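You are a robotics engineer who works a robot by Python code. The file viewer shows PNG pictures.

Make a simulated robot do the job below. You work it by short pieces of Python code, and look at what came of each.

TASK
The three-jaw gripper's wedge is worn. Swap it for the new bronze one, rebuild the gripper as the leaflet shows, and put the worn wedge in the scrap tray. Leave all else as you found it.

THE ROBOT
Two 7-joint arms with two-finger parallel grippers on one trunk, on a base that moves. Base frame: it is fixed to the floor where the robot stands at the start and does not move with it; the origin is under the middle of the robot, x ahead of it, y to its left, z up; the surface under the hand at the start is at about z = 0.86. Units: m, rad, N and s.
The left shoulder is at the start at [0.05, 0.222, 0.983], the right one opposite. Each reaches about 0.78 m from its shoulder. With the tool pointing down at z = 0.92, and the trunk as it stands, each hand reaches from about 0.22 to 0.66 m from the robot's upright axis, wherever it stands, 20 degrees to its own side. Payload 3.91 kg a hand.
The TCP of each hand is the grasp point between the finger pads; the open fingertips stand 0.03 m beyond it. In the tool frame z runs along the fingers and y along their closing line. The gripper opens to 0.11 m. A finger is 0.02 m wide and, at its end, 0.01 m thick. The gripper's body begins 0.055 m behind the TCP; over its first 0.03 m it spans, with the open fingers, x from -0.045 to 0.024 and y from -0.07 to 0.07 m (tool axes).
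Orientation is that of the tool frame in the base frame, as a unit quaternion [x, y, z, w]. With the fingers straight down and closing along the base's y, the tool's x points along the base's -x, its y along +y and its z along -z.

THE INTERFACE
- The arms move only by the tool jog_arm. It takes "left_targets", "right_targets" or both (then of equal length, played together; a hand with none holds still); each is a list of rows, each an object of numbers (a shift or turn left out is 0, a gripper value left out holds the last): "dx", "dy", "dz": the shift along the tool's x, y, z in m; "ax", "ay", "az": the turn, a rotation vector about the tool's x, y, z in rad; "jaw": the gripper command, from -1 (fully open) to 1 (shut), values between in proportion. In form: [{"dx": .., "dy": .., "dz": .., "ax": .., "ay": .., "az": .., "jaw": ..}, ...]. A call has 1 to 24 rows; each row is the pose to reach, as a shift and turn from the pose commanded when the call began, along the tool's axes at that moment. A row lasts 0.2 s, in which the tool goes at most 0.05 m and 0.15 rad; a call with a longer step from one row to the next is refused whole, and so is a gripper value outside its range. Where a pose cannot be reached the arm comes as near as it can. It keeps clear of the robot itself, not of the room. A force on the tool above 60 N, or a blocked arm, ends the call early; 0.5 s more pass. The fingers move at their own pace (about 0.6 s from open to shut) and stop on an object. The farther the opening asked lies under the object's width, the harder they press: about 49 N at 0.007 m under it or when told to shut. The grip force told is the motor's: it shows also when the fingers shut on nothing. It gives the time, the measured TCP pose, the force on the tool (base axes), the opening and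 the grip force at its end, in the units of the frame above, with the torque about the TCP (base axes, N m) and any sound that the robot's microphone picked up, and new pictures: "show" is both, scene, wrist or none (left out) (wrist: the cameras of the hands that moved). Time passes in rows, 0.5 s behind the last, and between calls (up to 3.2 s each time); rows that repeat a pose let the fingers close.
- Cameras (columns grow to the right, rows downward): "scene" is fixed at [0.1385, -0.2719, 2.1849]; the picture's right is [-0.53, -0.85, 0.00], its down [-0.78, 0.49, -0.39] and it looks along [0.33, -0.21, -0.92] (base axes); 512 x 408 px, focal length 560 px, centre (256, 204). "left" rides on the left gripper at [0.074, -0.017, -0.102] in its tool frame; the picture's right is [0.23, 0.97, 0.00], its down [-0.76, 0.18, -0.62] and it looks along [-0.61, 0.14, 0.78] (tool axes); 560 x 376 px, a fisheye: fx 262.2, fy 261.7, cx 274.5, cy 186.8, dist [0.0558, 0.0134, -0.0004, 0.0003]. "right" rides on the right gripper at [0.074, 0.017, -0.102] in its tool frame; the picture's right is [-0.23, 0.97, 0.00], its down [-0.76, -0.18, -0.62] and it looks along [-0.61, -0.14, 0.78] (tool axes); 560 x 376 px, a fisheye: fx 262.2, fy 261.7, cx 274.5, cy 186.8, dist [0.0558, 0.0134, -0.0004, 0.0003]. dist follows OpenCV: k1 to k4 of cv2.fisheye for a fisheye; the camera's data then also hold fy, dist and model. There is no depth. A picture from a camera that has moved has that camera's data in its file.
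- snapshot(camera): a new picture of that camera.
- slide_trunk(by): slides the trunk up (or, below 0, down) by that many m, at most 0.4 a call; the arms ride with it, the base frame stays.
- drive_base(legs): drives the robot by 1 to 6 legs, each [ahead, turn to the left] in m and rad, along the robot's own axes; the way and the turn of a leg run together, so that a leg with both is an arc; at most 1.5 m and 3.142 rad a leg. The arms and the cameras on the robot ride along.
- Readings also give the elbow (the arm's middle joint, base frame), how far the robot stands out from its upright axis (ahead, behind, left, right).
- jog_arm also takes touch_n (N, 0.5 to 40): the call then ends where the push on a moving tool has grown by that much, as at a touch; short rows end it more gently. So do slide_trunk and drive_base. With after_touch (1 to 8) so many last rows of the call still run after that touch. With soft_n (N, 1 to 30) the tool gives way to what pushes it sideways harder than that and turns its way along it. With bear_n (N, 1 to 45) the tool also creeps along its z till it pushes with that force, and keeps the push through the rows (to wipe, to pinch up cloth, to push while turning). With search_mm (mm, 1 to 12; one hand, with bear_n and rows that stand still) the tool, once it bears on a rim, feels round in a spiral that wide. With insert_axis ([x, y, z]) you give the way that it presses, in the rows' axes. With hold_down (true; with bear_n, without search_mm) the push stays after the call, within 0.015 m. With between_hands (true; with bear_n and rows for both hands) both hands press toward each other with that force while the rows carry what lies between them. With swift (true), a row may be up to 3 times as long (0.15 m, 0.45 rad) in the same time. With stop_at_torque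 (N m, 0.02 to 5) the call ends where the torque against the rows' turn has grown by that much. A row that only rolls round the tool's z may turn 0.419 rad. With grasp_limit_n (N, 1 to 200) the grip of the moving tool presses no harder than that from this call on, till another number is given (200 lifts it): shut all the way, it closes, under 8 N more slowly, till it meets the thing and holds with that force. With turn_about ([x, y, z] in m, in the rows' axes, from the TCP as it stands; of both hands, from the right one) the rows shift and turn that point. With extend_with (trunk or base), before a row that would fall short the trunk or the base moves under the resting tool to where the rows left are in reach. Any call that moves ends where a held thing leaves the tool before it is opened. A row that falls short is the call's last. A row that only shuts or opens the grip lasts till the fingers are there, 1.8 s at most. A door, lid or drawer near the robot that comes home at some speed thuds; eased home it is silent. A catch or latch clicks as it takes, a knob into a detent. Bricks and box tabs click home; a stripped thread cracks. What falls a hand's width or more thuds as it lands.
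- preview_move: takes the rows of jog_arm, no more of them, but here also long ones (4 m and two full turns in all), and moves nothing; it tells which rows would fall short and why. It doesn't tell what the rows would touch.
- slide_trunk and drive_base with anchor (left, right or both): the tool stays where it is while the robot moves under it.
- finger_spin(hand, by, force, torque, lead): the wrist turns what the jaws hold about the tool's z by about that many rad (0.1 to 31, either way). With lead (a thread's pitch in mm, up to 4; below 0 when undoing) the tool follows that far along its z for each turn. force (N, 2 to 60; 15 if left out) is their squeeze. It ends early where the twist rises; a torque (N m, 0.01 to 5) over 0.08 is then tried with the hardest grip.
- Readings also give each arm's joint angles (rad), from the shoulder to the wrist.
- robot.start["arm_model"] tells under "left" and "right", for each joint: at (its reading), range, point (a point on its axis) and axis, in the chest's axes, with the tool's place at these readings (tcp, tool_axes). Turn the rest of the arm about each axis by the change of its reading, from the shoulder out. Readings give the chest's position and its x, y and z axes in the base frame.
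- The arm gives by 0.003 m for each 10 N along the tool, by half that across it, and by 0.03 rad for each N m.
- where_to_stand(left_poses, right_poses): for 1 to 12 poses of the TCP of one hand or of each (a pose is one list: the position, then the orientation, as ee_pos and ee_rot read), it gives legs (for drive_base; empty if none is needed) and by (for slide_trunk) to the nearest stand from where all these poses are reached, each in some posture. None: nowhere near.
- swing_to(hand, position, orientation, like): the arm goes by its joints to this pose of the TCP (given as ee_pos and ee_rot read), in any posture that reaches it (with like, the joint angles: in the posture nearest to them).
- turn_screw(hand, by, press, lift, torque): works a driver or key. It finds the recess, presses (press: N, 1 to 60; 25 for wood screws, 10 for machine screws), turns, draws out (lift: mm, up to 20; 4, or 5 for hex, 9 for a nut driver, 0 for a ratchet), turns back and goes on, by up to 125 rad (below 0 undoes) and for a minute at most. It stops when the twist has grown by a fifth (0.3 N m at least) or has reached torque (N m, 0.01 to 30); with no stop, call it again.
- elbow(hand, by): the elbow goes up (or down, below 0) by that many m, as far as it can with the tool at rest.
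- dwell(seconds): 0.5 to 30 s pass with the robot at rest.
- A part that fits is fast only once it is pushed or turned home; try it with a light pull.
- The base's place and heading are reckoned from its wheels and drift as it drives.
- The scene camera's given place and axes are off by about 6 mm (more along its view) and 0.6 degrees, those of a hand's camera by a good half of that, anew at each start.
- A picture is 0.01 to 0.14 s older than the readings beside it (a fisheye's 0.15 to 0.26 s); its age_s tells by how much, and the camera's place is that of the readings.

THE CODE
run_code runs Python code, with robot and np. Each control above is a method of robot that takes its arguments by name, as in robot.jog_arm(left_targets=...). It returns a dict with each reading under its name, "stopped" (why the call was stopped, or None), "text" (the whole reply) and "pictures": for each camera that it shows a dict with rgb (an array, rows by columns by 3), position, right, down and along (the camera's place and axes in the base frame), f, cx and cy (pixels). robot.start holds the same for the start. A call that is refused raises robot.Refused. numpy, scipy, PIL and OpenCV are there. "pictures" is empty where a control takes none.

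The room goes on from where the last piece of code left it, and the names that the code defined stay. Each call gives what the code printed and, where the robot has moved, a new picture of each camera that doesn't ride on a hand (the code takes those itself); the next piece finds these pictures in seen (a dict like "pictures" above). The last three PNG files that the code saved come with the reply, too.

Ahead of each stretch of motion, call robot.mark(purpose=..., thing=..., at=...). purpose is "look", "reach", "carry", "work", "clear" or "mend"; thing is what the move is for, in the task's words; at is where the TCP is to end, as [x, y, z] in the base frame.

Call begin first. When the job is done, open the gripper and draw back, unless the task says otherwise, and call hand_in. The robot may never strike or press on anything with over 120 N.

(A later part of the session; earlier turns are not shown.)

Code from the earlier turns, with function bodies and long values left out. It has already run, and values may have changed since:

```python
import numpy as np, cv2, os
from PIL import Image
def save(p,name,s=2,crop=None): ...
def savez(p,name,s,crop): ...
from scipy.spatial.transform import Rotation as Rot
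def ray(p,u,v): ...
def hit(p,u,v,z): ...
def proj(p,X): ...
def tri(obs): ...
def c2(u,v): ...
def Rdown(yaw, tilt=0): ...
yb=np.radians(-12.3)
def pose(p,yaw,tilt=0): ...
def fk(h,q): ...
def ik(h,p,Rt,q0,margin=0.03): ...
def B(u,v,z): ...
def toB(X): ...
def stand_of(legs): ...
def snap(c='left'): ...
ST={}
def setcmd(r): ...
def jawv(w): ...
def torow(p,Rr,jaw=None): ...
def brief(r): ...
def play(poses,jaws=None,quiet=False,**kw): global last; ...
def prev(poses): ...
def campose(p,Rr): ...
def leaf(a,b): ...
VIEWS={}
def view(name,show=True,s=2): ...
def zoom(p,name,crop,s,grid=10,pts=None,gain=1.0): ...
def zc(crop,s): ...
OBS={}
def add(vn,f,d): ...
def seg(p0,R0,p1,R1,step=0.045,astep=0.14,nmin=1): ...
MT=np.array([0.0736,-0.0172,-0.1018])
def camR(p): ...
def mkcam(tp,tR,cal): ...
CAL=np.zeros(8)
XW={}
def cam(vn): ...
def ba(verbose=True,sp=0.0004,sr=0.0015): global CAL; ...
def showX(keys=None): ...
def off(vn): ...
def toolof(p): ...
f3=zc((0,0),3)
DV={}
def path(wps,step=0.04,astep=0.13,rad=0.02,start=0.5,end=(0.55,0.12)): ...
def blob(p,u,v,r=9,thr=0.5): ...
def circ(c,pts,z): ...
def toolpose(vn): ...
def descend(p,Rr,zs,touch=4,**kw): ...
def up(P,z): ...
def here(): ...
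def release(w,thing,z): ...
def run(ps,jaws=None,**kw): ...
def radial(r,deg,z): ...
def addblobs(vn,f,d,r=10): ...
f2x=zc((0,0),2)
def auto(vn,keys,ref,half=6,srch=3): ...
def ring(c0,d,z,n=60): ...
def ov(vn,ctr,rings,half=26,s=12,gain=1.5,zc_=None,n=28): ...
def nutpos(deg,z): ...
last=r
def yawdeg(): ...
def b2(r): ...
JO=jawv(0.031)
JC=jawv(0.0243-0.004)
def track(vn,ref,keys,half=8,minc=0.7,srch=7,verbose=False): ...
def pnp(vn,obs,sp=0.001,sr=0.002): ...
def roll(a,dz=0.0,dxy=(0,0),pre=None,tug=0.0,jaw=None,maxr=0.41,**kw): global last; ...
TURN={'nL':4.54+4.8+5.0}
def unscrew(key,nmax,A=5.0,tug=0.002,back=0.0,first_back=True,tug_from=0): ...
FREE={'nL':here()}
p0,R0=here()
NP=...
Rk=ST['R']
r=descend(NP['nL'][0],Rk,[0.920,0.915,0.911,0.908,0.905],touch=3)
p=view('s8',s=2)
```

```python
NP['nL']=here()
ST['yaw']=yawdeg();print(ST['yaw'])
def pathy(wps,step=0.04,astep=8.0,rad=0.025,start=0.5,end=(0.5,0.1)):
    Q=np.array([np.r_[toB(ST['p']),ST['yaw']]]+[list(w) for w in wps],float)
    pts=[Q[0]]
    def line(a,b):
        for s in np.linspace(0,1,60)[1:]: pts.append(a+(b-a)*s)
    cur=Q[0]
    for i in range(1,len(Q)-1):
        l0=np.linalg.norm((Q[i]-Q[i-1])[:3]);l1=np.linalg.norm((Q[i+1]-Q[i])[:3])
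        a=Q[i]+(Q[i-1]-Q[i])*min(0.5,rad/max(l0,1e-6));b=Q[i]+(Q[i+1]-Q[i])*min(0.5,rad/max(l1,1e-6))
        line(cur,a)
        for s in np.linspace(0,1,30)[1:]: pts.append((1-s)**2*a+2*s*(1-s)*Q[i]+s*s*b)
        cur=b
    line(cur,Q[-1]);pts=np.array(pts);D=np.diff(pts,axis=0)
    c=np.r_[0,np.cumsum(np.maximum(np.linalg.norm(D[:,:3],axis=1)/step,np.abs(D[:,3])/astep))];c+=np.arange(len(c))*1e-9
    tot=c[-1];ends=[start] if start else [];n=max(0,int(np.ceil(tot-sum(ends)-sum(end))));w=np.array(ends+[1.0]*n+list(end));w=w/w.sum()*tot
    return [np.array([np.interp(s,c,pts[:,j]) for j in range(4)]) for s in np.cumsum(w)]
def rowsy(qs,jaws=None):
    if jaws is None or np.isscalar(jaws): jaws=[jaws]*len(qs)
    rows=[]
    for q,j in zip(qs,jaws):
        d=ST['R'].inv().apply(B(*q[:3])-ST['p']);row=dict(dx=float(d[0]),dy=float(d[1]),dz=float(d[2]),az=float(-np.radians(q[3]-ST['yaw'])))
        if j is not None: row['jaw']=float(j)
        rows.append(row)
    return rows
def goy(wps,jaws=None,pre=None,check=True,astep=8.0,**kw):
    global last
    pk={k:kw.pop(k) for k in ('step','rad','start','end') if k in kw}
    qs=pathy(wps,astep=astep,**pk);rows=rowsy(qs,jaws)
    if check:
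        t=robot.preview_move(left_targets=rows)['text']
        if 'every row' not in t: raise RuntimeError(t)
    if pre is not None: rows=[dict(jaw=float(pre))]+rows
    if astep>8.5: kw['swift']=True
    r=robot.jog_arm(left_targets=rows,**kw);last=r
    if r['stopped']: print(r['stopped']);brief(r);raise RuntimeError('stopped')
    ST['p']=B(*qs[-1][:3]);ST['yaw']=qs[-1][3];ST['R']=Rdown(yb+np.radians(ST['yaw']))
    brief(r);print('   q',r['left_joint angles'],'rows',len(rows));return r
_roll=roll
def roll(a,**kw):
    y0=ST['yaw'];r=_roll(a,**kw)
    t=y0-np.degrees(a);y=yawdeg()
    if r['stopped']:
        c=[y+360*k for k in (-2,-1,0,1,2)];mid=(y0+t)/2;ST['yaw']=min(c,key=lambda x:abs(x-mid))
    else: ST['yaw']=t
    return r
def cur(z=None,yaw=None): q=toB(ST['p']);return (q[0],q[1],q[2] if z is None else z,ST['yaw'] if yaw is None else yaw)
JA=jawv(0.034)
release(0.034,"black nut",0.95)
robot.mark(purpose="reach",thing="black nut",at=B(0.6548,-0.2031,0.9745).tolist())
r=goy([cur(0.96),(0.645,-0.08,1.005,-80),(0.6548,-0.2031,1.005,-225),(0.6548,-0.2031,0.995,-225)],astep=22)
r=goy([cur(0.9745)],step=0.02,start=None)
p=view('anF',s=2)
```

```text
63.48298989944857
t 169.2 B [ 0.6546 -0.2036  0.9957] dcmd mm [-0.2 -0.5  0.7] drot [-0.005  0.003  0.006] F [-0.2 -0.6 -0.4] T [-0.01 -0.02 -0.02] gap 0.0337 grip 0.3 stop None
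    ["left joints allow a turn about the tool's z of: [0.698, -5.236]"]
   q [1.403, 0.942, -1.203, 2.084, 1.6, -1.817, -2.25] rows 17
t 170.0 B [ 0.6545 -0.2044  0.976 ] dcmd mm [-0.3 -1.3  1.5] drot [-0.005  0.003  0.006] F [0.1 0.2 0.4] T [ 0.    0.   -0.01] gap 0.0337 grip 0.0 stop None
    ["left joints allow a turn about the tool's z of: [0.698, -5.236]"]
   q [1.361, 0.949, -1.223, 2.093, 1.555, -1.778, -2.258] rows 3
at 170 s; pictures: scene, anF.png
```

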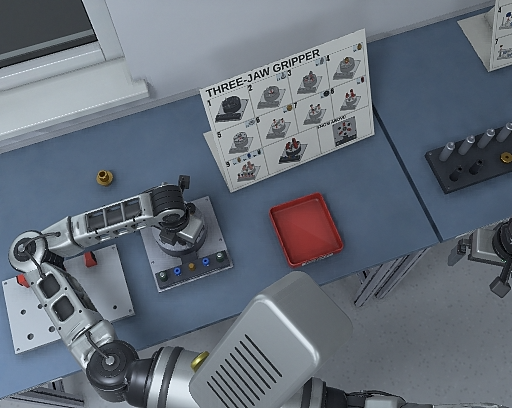

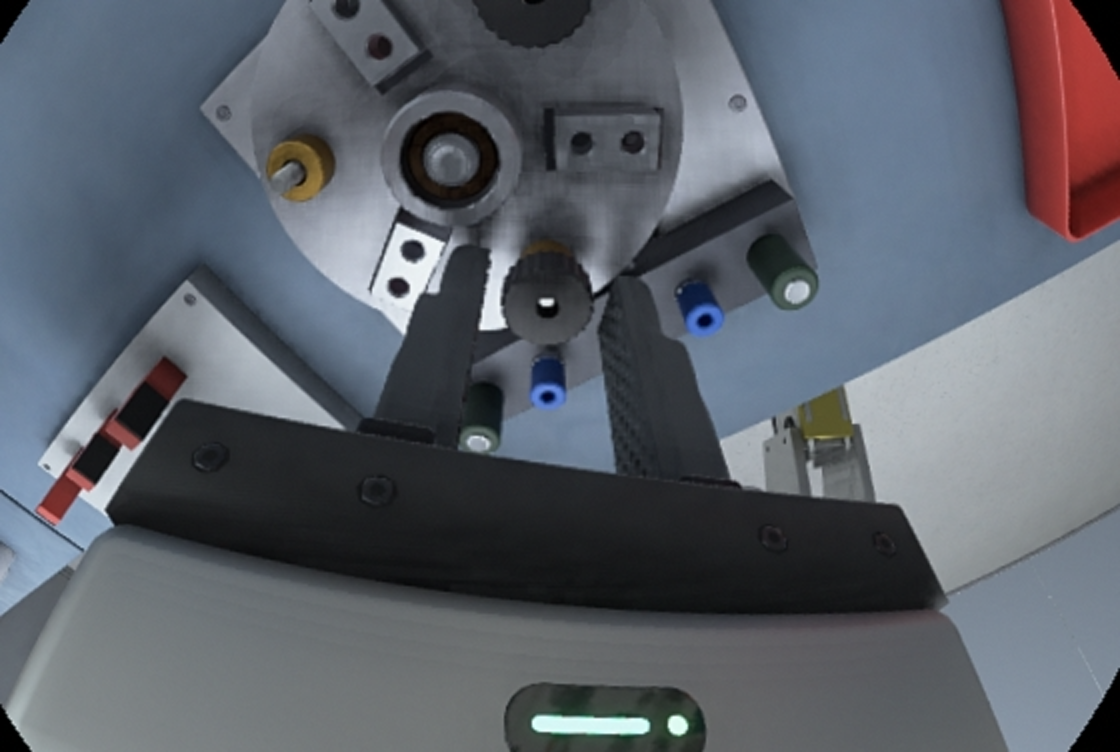

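```python
add('anF',f2x,dict(rod=(451,159),sLB=(223,112),sRF=(738,102),jAi=(379,46),jCi=(412,251),jCo=(398,287),jBi=(581,142),jBo=(632,142),pBR=(189,299),blueR=(705,319),blueL=(548,397),greenR=(796,291),greenL=(479,441),nutF=(547,306)))
VIEWS['anF']['contact']=True
ba(False,sp=0.0006);tp,tR=toolpose('anF');print(toB(tp),toB(XW['nutF']),(tR*ST['R'].inv()).as_rotvec())
ax=tp+tR.apply([0,0,0.025]);print('axis at nut',toB(ax));showX(['nutF','nutR','nutL','rod','jAi','jCi','jCo'])
ST['yaw']+=0.26;ST['R']=Rdown(yb+np.radians(ST['yaw']))
```

```text
cal [-1.88  0.61  3.16 -3.61  3.66  6.3   0.36 -0.04] sd [0.25 0.22 1.02 1.11 1.08 1.25 0.19 0.96]
[ 0.6552 -0.2029  0.9762] [ 0.6543 -0.2027  0.9527] [-0.0048  0.0028  0.0041]
axis at nut [ 0.6552 -0.203   0.9512]
nutF [ 0.6543 -0.2027  0.9527] 8
nutR [ 0.7231 -0.2419  0.9536] 6
nutL [ 0.7231 -0.1624  0.9525] 7
rod [ 0.7001 -0.2025  0.944 ] 8
jAi [ 0.7339 -0.2029  0.9349] 3
jCi [ 0.6829 -0.1734  0.9331] 6
jCo [ 0.6757 -0.1611  0.9327] 7
at 170 s; pictures: none, as the robot has not moved
```

```python
robot.mark(purpose="work",thing="black nut",at=ST['p'].tolist())
t=(ST['p']+B(-0.0006,0.0003,-0.001),ST['R'])
r=play([t,t],[JA,1.0],quiet=True);b2(r)
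r=roll(-4.95,dz=0.0008,stop_at_torque=0.8);b2(r)
TURN['nF']=4.95
p=view('sF1',s=2)
```

```text
t 170.7 z 0.9746 d [-0.2  0.8  1.1] F [-0.1 -0.3  0.5] Tz -0.04 gap 0.024 48.7 q [ 1.36  0.95 -1.22  2.1   1.55 -1.78 -2.26] []
t 173.7 z 0.9768 d [0.5 0.5 2.5] F [ 0.  -1.6  0.2] Tz -0.02 gap 0.024 49.1 q [ 1.31  0.93 -1.16  2.09  1.53 -1.82  2.69] []
at 174 s; pictures: scene, sF1.png
```

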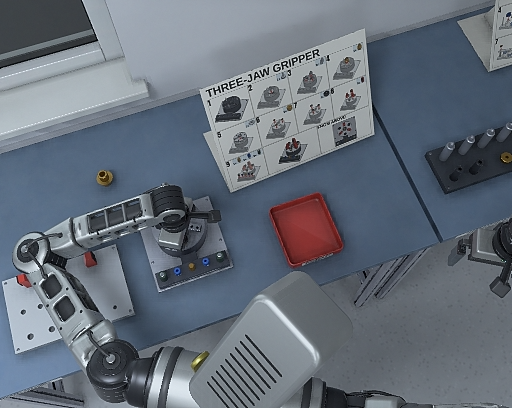

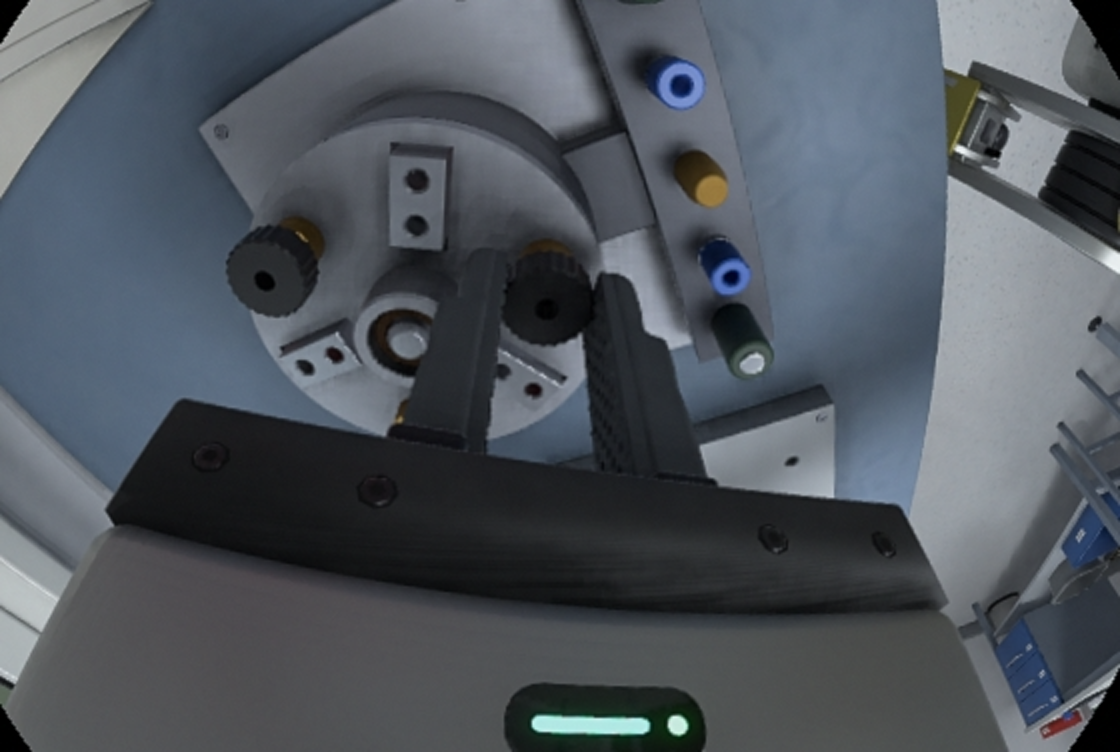

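```python
ST['p']=ST['p']+[0,0,0.0015]
res=unscrew('nF',6,A=5.3,tug_from=24);print(res)
p=view('sF2',s=2)
```

```text
t 181.1 z 0.9762 d [ 1.1 -0.6 -0.4] F [0.1 0.2 1. ] Tz 0.01 gap 0.0242 28.8 q [ 1.28  0.94 -1.16  2.1   1.51 -1.81  2.69] []
t 188.9 z 0.9782 d [ 0.2 -0.8  0.7] F [0.4 1.  0.5] Tz -0.01 gap 0.0243 28.1 q [ 1.3   0.94 -1.17  2.1   1.52 -1.81  2.69] []
t 196.3 z 0.9769 d [-0.9 -0.3 -1.4] F [ 0.5  1.4 -0.2] Tz -0.05 gap 0.0246 28.7 q [ 1.31  0.94 -1.17  2.1   1.53 -1.81  2.7 ] []
t 204.0 z 0.9800 d [ 0.5 -0.2 -1.2] F [ 0.3  0.5 -0.9] Tz 0.02 gap 0.025 28.6 q [ 1.32  0.95 -1.18  2.1   1.53 -1.8   2.7 ] []
('free', 26.150000000000002)
at 204 s; pictures: scene, sF2.png
```

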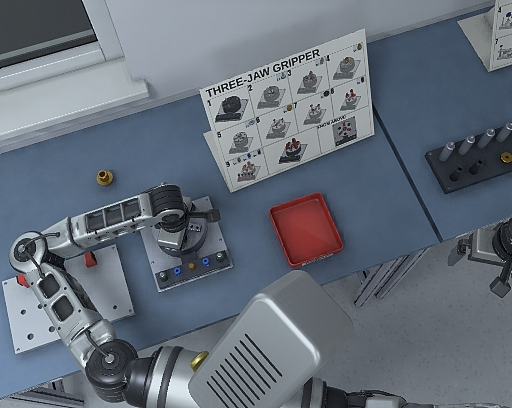

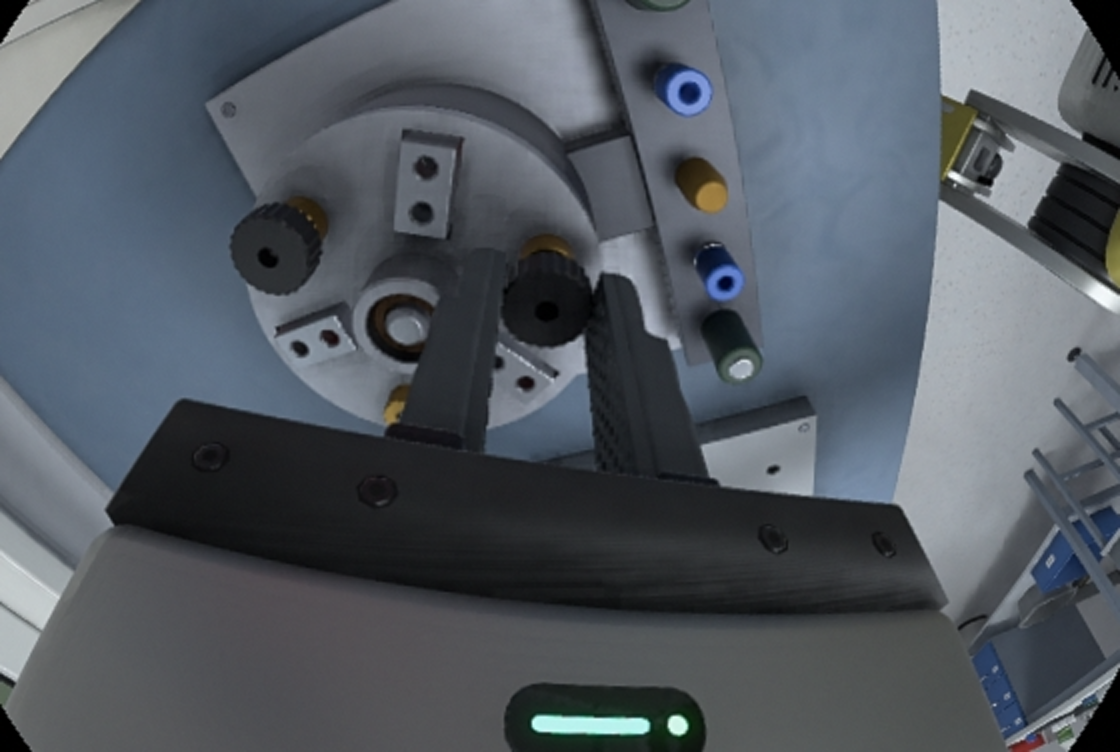

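```python
FREE['nF']=cur()
def down(zs,touch=3,**kw):
    return descend(ST['p'],ST['R'],zs,touch=touch,**kw)
def park_nut(key,v):
    robot.mark(purpose="carry",thing="black nut",at=B(0.632,v,0.912).tolist())
    r=down(ST['p'][2]+np.array([0.004,0.009]),touch=5)
    if r['stopped']: raise RuntimeError('nut held')
    goy([cur(1.0),(0.640,-0.09,0.995,60),(0.632,v,0.965,60),(0.632,v,0.920,60)])
    r=down([0.916,0.912,0.909,0.906])
    if not r['stopped']: raise RuntimeError('no touch')
    NP[key]=cur();p=view('set'+key,False);p['contact']=True
NP['nL']=tuple(toB(NP['nL'][0]))+(63.48,)
park_nut('nF',0.030)
release(0.034,"black nut",0.95)
nR=(0.7232,-0.2422)
robot.mark(purpose="reach",thing="black nut",at=B(*nR,0.975).tolist())
r=goy([cur(0.96),(0.675,-0.11,1.005,-80),(*nR,1.005,-225),(*nR,0.995,-225)],astep=22)
r=goy([cur(0.975)],step=0.02,start=None)
p=view('anR',s=2);p['contact']=True
```

```text
t 204.8 B [ 0.6542 -0.2023  0.9898] dcmd mm [-0.1  0.3 -0.4] drot [-0.007  0.001  0.002] F [-1.2  0.8  0.1] T [-0.01 -0.   -0.01] gap 0.025 grip 28.8 stop None
    ["left joints allow a turn about the tool's z of: [5.585, -0.175]"]
t 206.9 B [0.6296 0.031  0.9166] dcmd mm [-2.4  1.  -3.4] drot [-0.001  0.002 -0.003] F [ 1.5 -0.1  0.1] T [0.   0.   0.02] gap 0.025 grip 28.9 stop None
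    ["left joints allow a turn about the tool's z of: [5.061, -0.873]"]
   q [1.117, 1.909, -1.337, 2.379, 1.531, -1.328, 2.079] rows 9
t 208.1 B [0.6311 0.0297 0.9133] dcmd mm [-0.9 -0.3  0.5] drot [-0.002 -0.001 -0.003] F [-0.1 -0.5 -0.2] T [-0.02  0.01  0.  ] gap 0.025 grip 28.4 stop stopped in row 3 (left hand): the force on the tool changed by as much
    ["left joints allow a turn about the tool's z of: [5.061, -0.873]"]
t 212.3 B [ 0.7235 -0.2425  0.9968] dcmd mm [ 0.3 -0.3  1.8] drot [-0.002  0.001 -0.001] F [ 0.2 -0.4 -0.7] T [-0.06 -0.02  0.02] gap 0.0337 grip 0.0 stop None
    ["left joints allow a turn about the tool's z of: [0.524, -5.411]"]
   q [1.452, 0.792, -1.25, 1.735, 1.527, -1.815, -2.463] rows 16
t 213.1 B [ 0.7228 -0.2433  0.9748] dcmd mm [-0.4 -1.1 -0.2] drot [-0.001  0.003  0.001] F [ 0.2 -0.3 -0.5] T [-0.02  0.03 -0.01] gap 0.0337 grip 0.0 stop None
    ["left joints allow a turn about the tool's z of: [0.524, -5.411]"]
   q [1.433, 0.803, -1.29, 1.747, 1.51, -1.765, -2.461] rows 3
at 213 s; pictures: scene, anR.png
```

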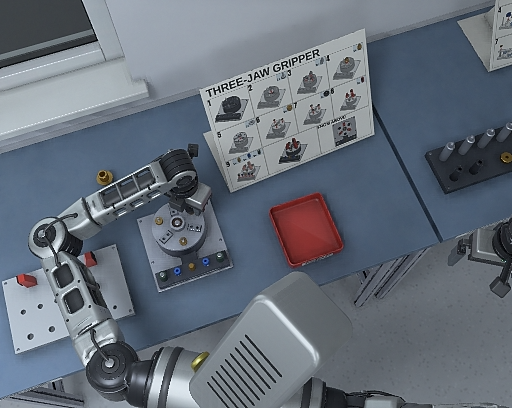

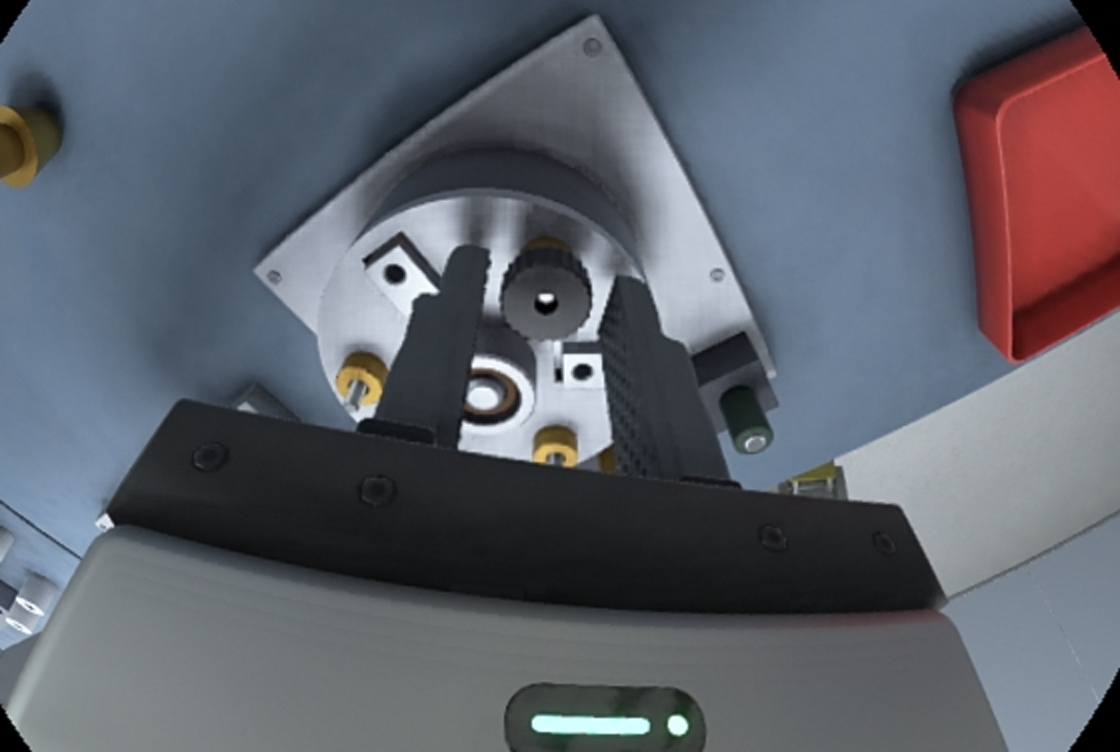

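```python
add('anR',f2x,dict(sRB=(592,46),sLB=(274,275),sRF=(717,274),jAo=(395,274),jBi=(582,372),nutR=(546,303),greenR=(755,442),rod=(485,396)))
ba(False,sp=0.0006);tp,tR=toolpose('anR');ax=tp+tR.apply([0,0,0.022]);print(toB(tp),'axis',toB(ax),'nut',toB(XW['nutR']))
d=toB(XW['nutR']-ax);d[2]=0.975-tp[2];d=np.clip(d*0.8,-0.0012,0.0012);print(d)
robot.mark(purpose="work",thing="black nut",at=ST['p'].tolist())
t=(ST['p']+B(*d),ST['R'])
r=play([t,t],[JA,1.0],quiet=True);b2(r)
r=roll(-5.1,dz=0.0008,stop_at_torque=0.8);b2(r)
TURN['nR']=5.1
if not r['stopped']:
    res=unscrew('nR',6,A=5.3,tug_from=24);print(res)
p=view('sR2',s=2);p['contact']=True
```

```text
cal [-1.91  0.56  3.22 -3.69  3.74  6.21  0.35 -0.04] sd [0.25 0.21 1.02 1.06 1.02 1.2  0.19 0.96]
[ 0.7233 -0.2419  0.9765] axis [ 0.7233 -0.2419  0.9545] nut [ 0.7234 -0.242   0.9529]
[ 0.0001 -0.0001 -0.0012]
t 213.8 z 0.9752 d [-0.2 -1.2  1.4] F [ 0.4 -0.4  1. ] Tz -0.02 gap 0.0243 49.0 q [ 1.43  0.8  -1.29  1.75  1.51 -1.76 -2.46] []
t 217.3 z 0.9750 d [-0.1 -0.2  0.4] F [-0.1 -0.4  0.7] Tz 0.01 gap 0.0243 49.0 q [ 1.33  0.78 -1.16  1.75  1.44 -1.83  2.63] []
t 225.0 z 0.9767 d [1.3 0.4 1.2] F [ 1.6  0.  -0.6] Tz -0.04 gap 0.0243 28.4 q [ 1.33  0.78 -1.15  1.75  1.44 -1.84  2.64] []
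t 232.5 z 0.9773 d [-0.5 -1.1  1. ] F [0.1 0.8 0.1] Tz -0.07 gap 0.0246 28.8 q [ 1.34  0.78 -1.16  1.75  1.45 -1.84  2.63] []
t 240.0 z 0.9788 d [0.9 0.1 1.7] F [0.4 0.9 0.5] Tz -0.06 gap 0.0248 28.4 q [ 1.33  0.78 -1.16  1.75  1.44 -1.83  2.63] []
t 247.6 z 0.9804 d [-0.1 -0.9  0.4] F [ 0.7 -0.4 -0.5] Tz 0.03 gap 0.0249 28.7 q [ 1.35  0.78 -1.16  1.75  1.45 -1.84  2.63] []
('free', 26.3)
at 248 s; pictures: scene, sR2.png
```

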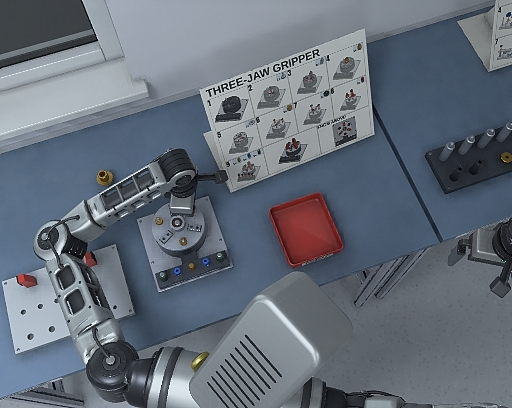

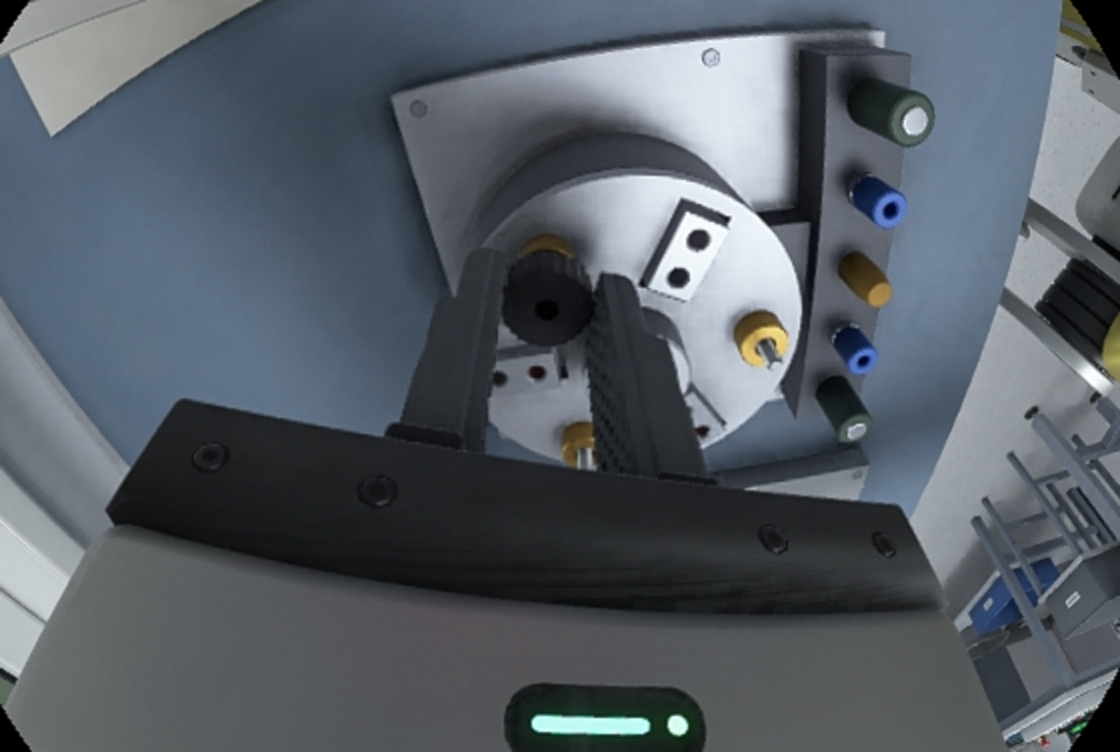

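```python
FREE['nR']=cur()
def park_nut(key,v):
    robot.mark(purpose="carry",thing="black nut",at=B(0.632,v,0.912).tolist())
    r=down(ST['p'][2]+np.array([0.004,0.009]),touch=5)
    if r['stopped']: raise RuntimeError('nut held')
    goy([cur(1.0),(0.660,-0.11,0.998,60),(0.632,v,0.965,60),(0.632,v,0.923,60)])
    r=down([0.918,0.913,0.909,0.906])
    if not r['stopped']: raise RuntimeError('no touch')
    NP[key]=cur();p=view('set'+key,False);p['contact']=True
park_nut('nR',-0.012)
add('sR2',f2x,dict(sRB=(418,108),sRF=(711,57),jBo=(699,240),jBi=(678,277),jAi=(537,372),greenR=(915,120),blueR=(891,209),sil=(880,293),blueL=(864,360)))
ba(False,sp=0.0006)
rg=[(0.017,0.9275),(0.017,0.9365),(0.005,0.9365),(0.005,0.947)]
Image.fromarray(np.vstack([np.hstack([ov('sR2',XW['nutF'],rg,half=22,s=14,gain=1),ov('anF',XW['nutL'],rg,half=22,s=14,gain=1.3)]),np.hstack([ov('anR',XW['nutL'],rg,half=22,s=14,gain=1),ov('anR',XW['nutF'],rg,half=22,s=14,gain=1)])])).save('a.png')
save(VIEWS['setnR'],'b.png',2)
```

```text
t 248.5 B [ 0.7233 -0.2414  0.9886] dcmd mm [-0.2  0.8 -0.4] drot [-0.005 -0.003 -0.002] F [ 0.  -0.6 -0.8] T [ 0.02 -0.01  0.  ] gap 0.0249 grip 28.9 stop None
    ["left joints allow a turn about the tool's z of: [5.585, -0.349]"]
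t 250.9 B [ 0.6324 -0.0118  0.9229] dcmd mm [ 0.4  0.2 -0.1] drot [0.    0.    0.002] F [-0.7  0.   0.4] T [-0.02 -0.04  0.  ] gap 0.0249 grip 28.3 stop None
    ["left joints allow a turn about the tool's z of: [5.236, -0.698]"]
   q [1.121, 1.747, -1.262, 2.393, 1.524, -1.422, 2.253] rows 10
t 252.2 B [ 0.6321 -0.0131  0.9119] dcmd mm [ 0.1 -1.1  0.5] drot [0.    0.    0.004] F [ 0.5 -0.3  1. ] T [ 0.02 -0.02 -0.02] gap 0.0249 grip 28.8 stop stopped in row 4 (left hand): the force on the tool changed by as much
    ["left joints allow a turn about the tool's z of: [5.236, -0.698]"]
cal [-1.97  0.59  3.23 -3.42  3.4   6.54  0.34 -0.05] sd [0.24 0.21 1.02 1.03 1.01 1.2  0.19 0.96]
at 252 s; pictures: scene, a.png, b.png
```

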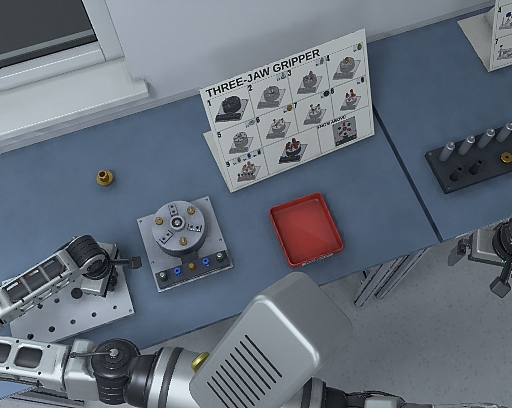

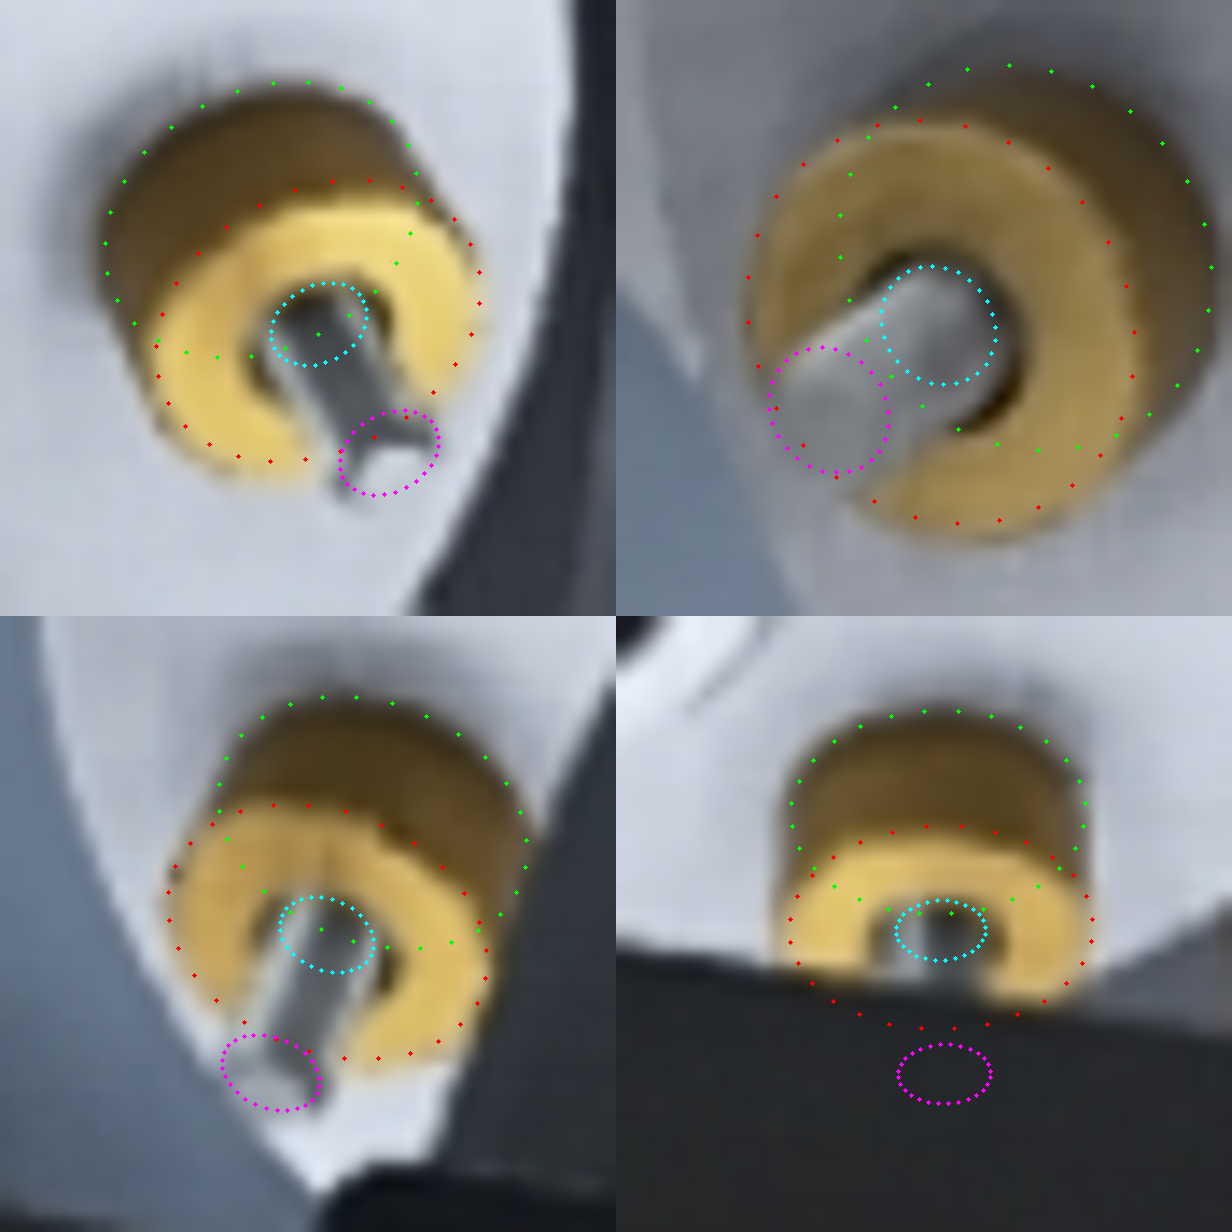

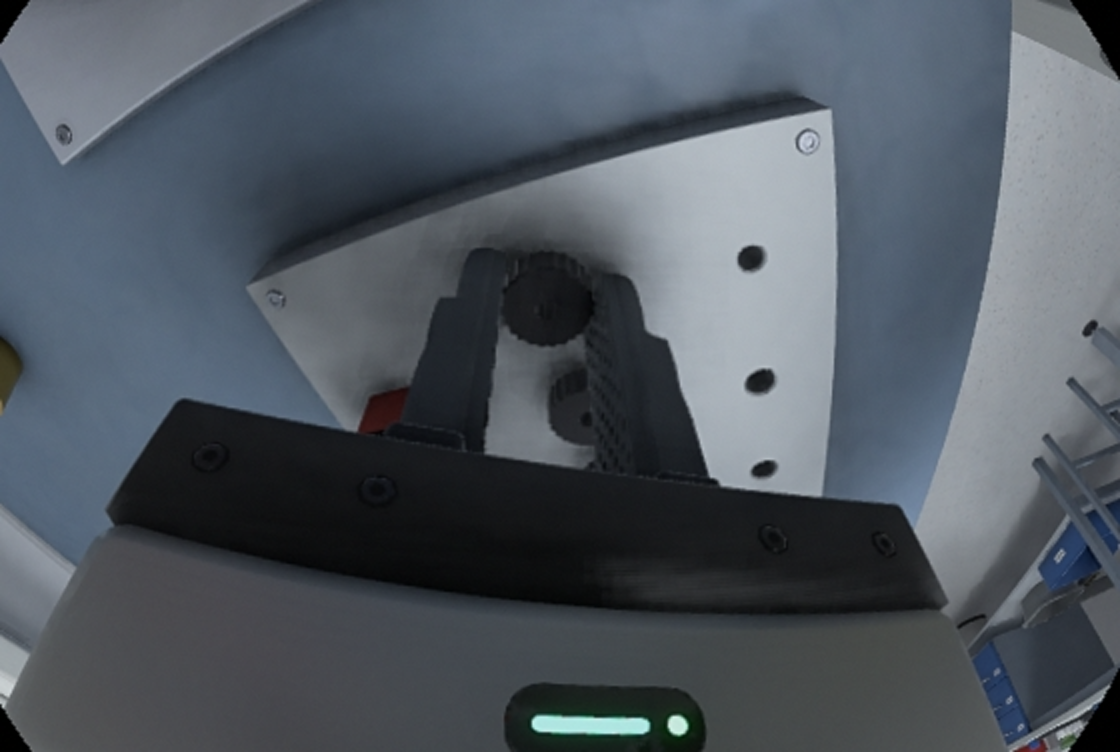

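```python
for k in ('m2','m3'): XW[k]=hit(cam('hB'),*OBS[k]['hB'],0.8745)
FIX=['f1','f2','f3','f4','f5','m1','m2','m3','pFR','pBR','sRF','sRB','sLF','sLB','blueL','blueR','greenL','greenR','sil','rod']
def visible(c,q):
    u,v=q
    if not(6<u<553 and 6<v<369): return False
    if v>200+(u-90)*0.145-6: return False
    return np.hypot(u-274,v-187)<310
def reg(vn,keys=None,minc=0.8,verbose=False,keep=True):
    keys=keys or FIX;DV.pop(vn,None);obs={}
    for it,srch in enumerate((7,3)):
        c=cam(vn);obs={}
        for k in keys:
            if k not in XW or not visible(c,proj(c,XW[k])): continue
            d=c['position']-XW[k];d/=np.linalg.norm(d);cand=[]
            for ref in OBS[k]:
                if ref==vn or ref in AUTO: continue
                e=toolof(VIEWS[ref])[0]+toolof(VIEWS[ref])[1].apply(MT)-XW[k];cand.append((np.linalg.norm(e/np.linalg.norm(e)-d)+0.5*max(0,np.linalg.norm(e)-0.2),ref))
            for _,ref in sorted(cand)[:2]:
                dist=np.linalg.norm(c['position']-XW[k]);half=int(np.clip(262*0.0085/dist,5,13))
                if k[0] in 'sp' and k!='sil': half=int(np.clip(262*0.0055/dist,4,9))
                o=track(vn,ref,[k],half=half,minc=minc,srch=srch)
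                if o: obs.update(o);break
        if len(obs)<2: print('reg',vn,'too few',list(obs));return None
        n=pnp(vn,obs,sp=0.001,sr=0.003)
    c=cam(vn);obs={k:q for k,q in obs.items() if np.linalg.norm(proj(c,XW[k])-q)<1.2}
    if len(obs)>=2: n=pnp(vn,obs,sp=0.001,sr=0.003)
    tp,tR=toolpose(vn)
    print('reg',vn,n,list(obs),'TCP',toB(tp),'-cmd',np.round(1000*toB(tp-VIEWS[vn]['cp']),1),np.round(1000*(tR*VIEWS[vn]['cR'].inv()).as_rotvec(),1))
    return tp,tR
AUTO=set()
for vn in ('s8','setnF','setnR','s5','sF2','sR2'): VIEWS[vn]['contact']=True
for vn in ('s8','setnF','setnR','s5','sF2','p1e','dA','dB'): 
    d=DV.get(vn);reg(vn)
STUD={k:toB(XW['nut'+k])[:2] for k in 'LFR'};print(STUD)
release(0.034,"black nut",0.95)
def reach_bush(k):
    u,v=STUD[k]+[0.0,-0.0003]
    robot.mark(purpose="reach",thing="brass bush",at=B(u,v,0.9595).tolist())
    q=cur()
    qs=[cur(0.965),((q[0]+u)/2,(q[1]+v)/2,0.995,60),(u,v,0.998,60),(u,v,0.968,60)]
    n=len(pathy(qs))
    goy(qs,jaws=[None]*2+[jawv(0.027)]*(n-2))
    goy([cur(0.9595)],step=0.012,start=None)
    p=view('ab'+k,s=2);p['contact']=True
    return reg('ab'+k)
tp,tR=reach_bush('L')
```

```text
reg s8 (4, 0.18) ['f2', 'f3', 'f4', 'pBR'] TCP [0.6313 0.0706 0.9127] -cmd [-0.7 -1.4  0.1] [ 0.6 -0.5  1.4]
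reg setnF (4, 0.14) ['f1', 'f2', 'f3', 'pBR'] TCP [0.6317 0.0292 0.9122] -cmd [-0.3 -0.8 -0.6] [-2.5 -0.9 -5.2]
reg setnR (4, 0.06) ['f1', 'f2', 'f3', 'sLB'] TCP [ 0.6325 -0.0131  0.9123] -cmd [ 0.5 -1.1  0.9] [-1.   0.2  0.2]
reg s5 (7, 0.15) ['f1', 'f2', 'pFR', 'blueL', 'greenL', 'sil', 'rod'] TCP [ 0.7225 -0.1634  0.9801] -cmd [-0.8 -0.5 -1.2] [-4.5 -6.7  3.2]
reg sF2 (7, 0.23) ['f1', 'pFR', 'sRB', 'blueL', 'blueR', 'sil', 'rod'] TCP [ 0.6545 -0.2027  0.9791] -cmd [ 0.3 -0.1 -2.1] [-8.8  1.9  1.9]
reg p1e (3, 0.06) ['f1', 'f2', 'pFR'] TCP [0.6959 0.02   0.9345] -cmd [-0.7  1.   0.2] [-1.2 -3.3 -0.3]
reg dA (6, 0.06) ['f1', 'f2', 'f3', 'f4', 'm1', 'pFR'] TCP [0.6953 0.0932 0.9333] -cmd [-1.6 -0.   0.2] [-0.5 -2.6 -0.1]
reg dB (6, 0.09) ['f3', 'f4', 'f5', 'm1', 'm2', 'm3'] TCP [0.695  0.174  0.9335] -cmd [-0.7 -0.5  0.2] [-2.8 -0.1 -0.8]
{'L': array([ 0.7232, -0.1625]), 'F': array([ 0.6543, -0.2029]), 'R': array([ 0.7234, -0.2422])}
t 255.0 B [ 0.7231 -0.1638  0.9697] dcmd mm [-0.1 -1.   1.7] drot [0.    0.    0.002] F [-0.5  0.9  0.4] T [-0.02 -0.    0.  ] gap 0.0269 grip 0.0 stop None
    ["left joints allow a turn about the tool's z of: [5.411, -0.524]"]
   q [1.239, 1.042, -1.094, 1.92, 1.477, -1.801, 2.419] rows 9
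t 255.8 B [ 0.7224 -0.1624  0.9619] dcmd mm [-0.8  0.4  2.4] drot [0.    0.    0.002] F [ 0.2 -0.1  0. ] T [-0.03 -0.04 -0.02] gap 0.0269 grip 0.0 stop None
    ["left joints allow a turn about the tool's z of: [5.411, -0.524]"]
   q [1.222, 1.045, -1.101, 1.922, 1.463, -1.782, 2.417] rows 3
reg abL (7, 0.19) ['f1', 'f2', 'pFR', 'blueL', 'greenL', 'sil', 'rod'] TCP [ 0.7229 -0.1635  0.9611] -cmd [-0.2 -0.7  1.6] [-0.7 -0.1  1.3]
at 256 s; pictures: scene, abL.png
```

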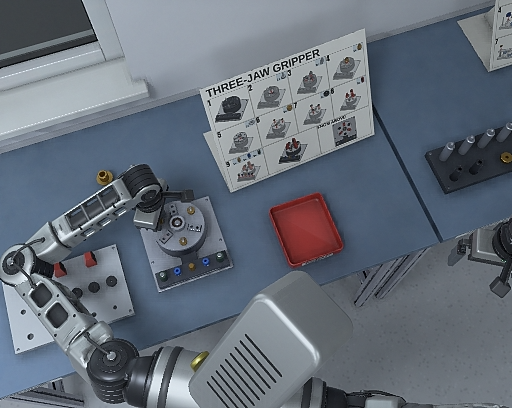

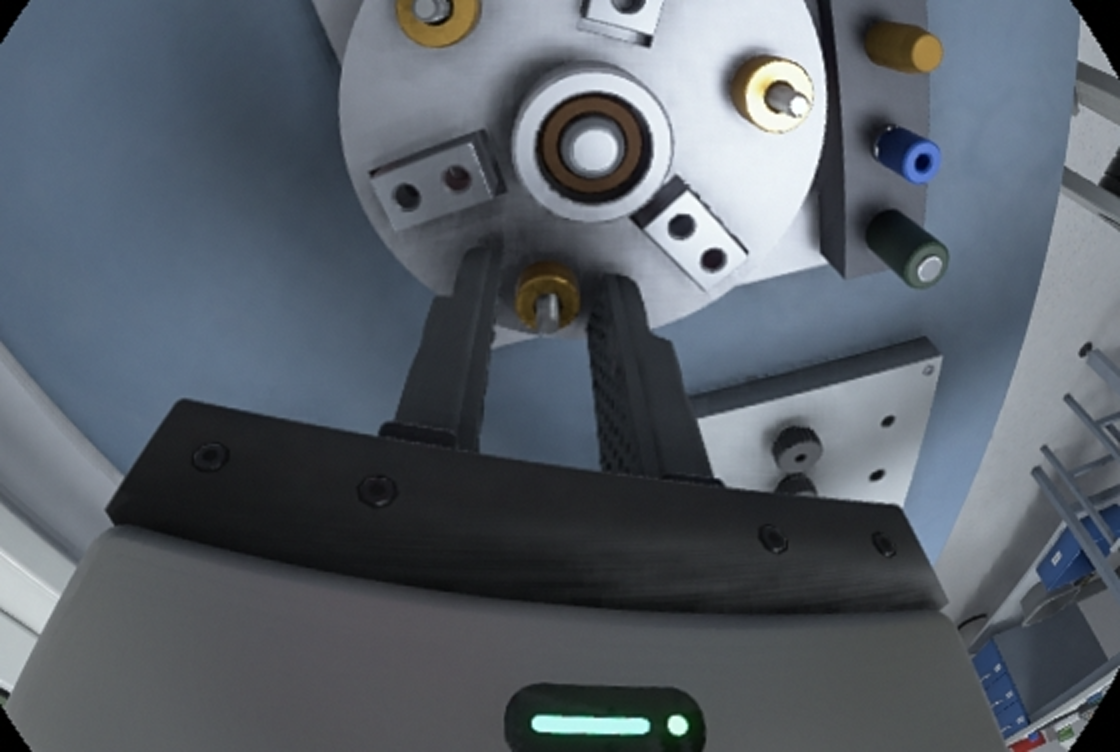

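```python
def descend(p,Rr,zs,touch=4,**kw):
    r=play([(np.array([p[0],p[1],z]),Rr) for z in zs],touch_n=touch,quiet=True,**kw)
    if r['stopped']:
        ST['p']=np.array([p[0],p[1],r['left_ee_pos'][2]+0.0003]);ST['R']=Rr
    r=dict(r);r['text']='\n'.join(l for l in r['text'].split('\n') if not l.startswith(('stopped in','left joints')))
    if r['stopped']: r['stopped']=r['stopped'][:18]
    brief(r);return r
def syncz(tp): ST['p']=np.array([ST['p'][0],ST['p'][1],tp[2]])
def grip_at(tp,target,jo,jc,lim=0.0025):
    syncz(tp);d=np.clip(np.array(target)-toB(tp),-lim,lim)
    t=(ST['p']+B(*d),ST['R'])
    r=play([t,t],[jo,jc],quiet=True);b2(r);return r
JB=jawv(0.0175-0.004)
r=grip_at(tp,(*STUD['L'],0.9598),jawv(0.027),JB)
p=view('gbL',False);p['contact']=True;reg('gbL');GB={'L':cur()}
robot.mark(purpose="carry",thing="brass bush",at=B(0.6326,0.2022,0.907).tolist())
r=down(ST['p'][2]+np.array([0.005,0.015,0.025,0.031,0.032]),touch=12)
p=view('ubL',s=3);p['contact']=True;reg('ubL')
```

```text
t 256.6 z 0.9600 d [-0.3 -0.9  0.2] F [ 0.1 -0.7 -0.4] Tz 0.0 gap 0.0169 23.8 q [ 1.22  1.05 -1.1   1.92  1.46 -1.78  2.41] []
reg gbL (7, 0.16) ['f1', 'f2', 'pFR', 'blueL', 'greenL', 'sil', 'rod'] TCP [ 0.7232 -0.1626  0.9593] -cmd [-0.2 -0.8 -0.5] [-0.7 -1.   0.8]
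t 258.5 B [ 0.7231 -0.1612  0.9916] dcmd mm [-0.3  0.7 -0.2] drot [0.    0.    0.002] F [ 0.1 -0.3  0.4] T [ 0.02  0.   -0.04] gap 0.0169 grip 24.0 stop None
reg ubL (9, 0.26) ['f1', 'f2', 'f3', 'pFR', 'sLF', 'blueL', 'greenL', 'sil', 'rod'] TCP [ 0.7233 -0.1621  0.9912] -cmd [-0.1 -0.3 -0.6] [-1.  -2.1  0.9]
at 258 s; pictures: scene, ubL.png
```

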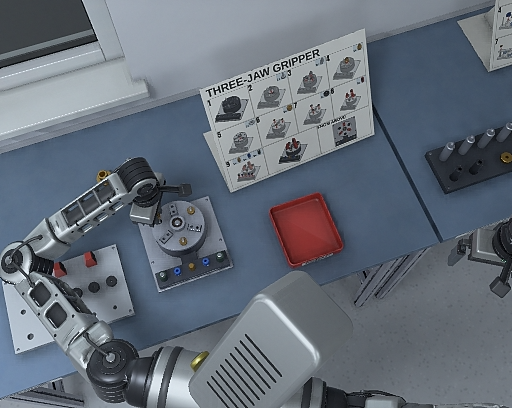

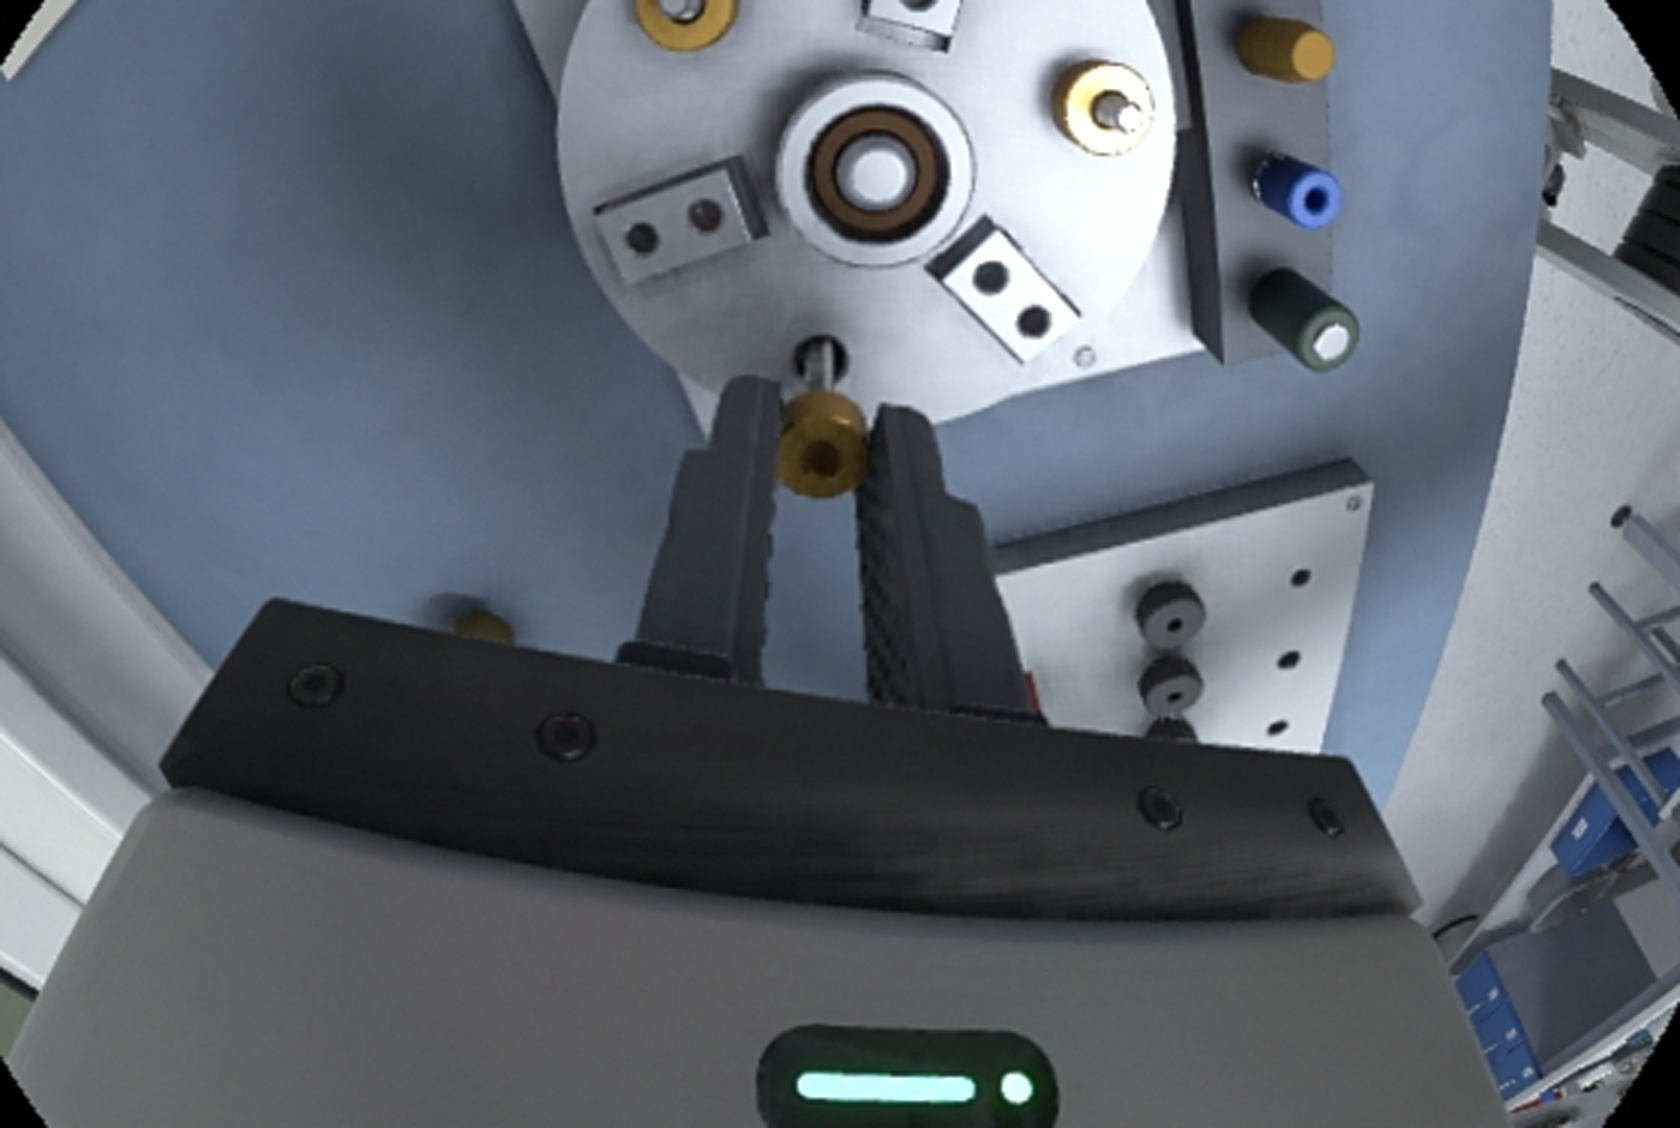

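```python
def inhand(u,v,ztool):
    c=mkcam(np.zeros(3),Rot.identity(),CAL);return hit(c,u,v,ztool)
print(inhand(*f3(822,456),0.0218),inhand(*f2x(547,310),0.022))
M={k:toB(XW[k])[:2] for k in ('m1','m2','m3')};print(M)
def hover_bush(m):
    u,v=M[m]+[0.0005,0.0007]
    goy([cur(1.0),(0.645,-0.03,0.99,60),(u,v,0.965,60),(u,v,0.924,60)])
    p=view('h'+m,s=2);p['contact']=True
    return reg('h'+m,[k for k in FIX if k!=m])
tp,tR=hover_bush('m3')
c=cam('hm3');print(proj(c,XW['m3']))
```

```text
[0.001  0.0001 0.0218] [-0.0011  0.0003  0.022 ]
{'m1': array([0.6332, 0.122 ]), 'm2': array([0.6329, 0.1621]), 'm3': array([0.6327, 0.2022])}
t 261.4 B [0.6322 0.203  0.9232] dcmd mm [-1.   0.1 -0.8] drot [-0.002 -0.001  0.002] F [-0.4 -0.1  0.6] T [ 0.01 -0.01 -0.01] gap 0.0169 grip 23.4 stop None
    ["left joints allow a turn about the tool's z of: [4.363, -1.571]"]
   q [1.206, 2.271, -1.532, 2.054, 1.669, -1.248, 1.363] rows 13
reg hm3 (2, 0.06) ['f5', 'm2'] TCP [0.633  0.203  0.9233] -cmd [-0.2  0.1 -0.7] [-0.6 -1.   1.8]
[273.1028 129.528 ]
at 261 s; pictures: scene, hm3.png
```

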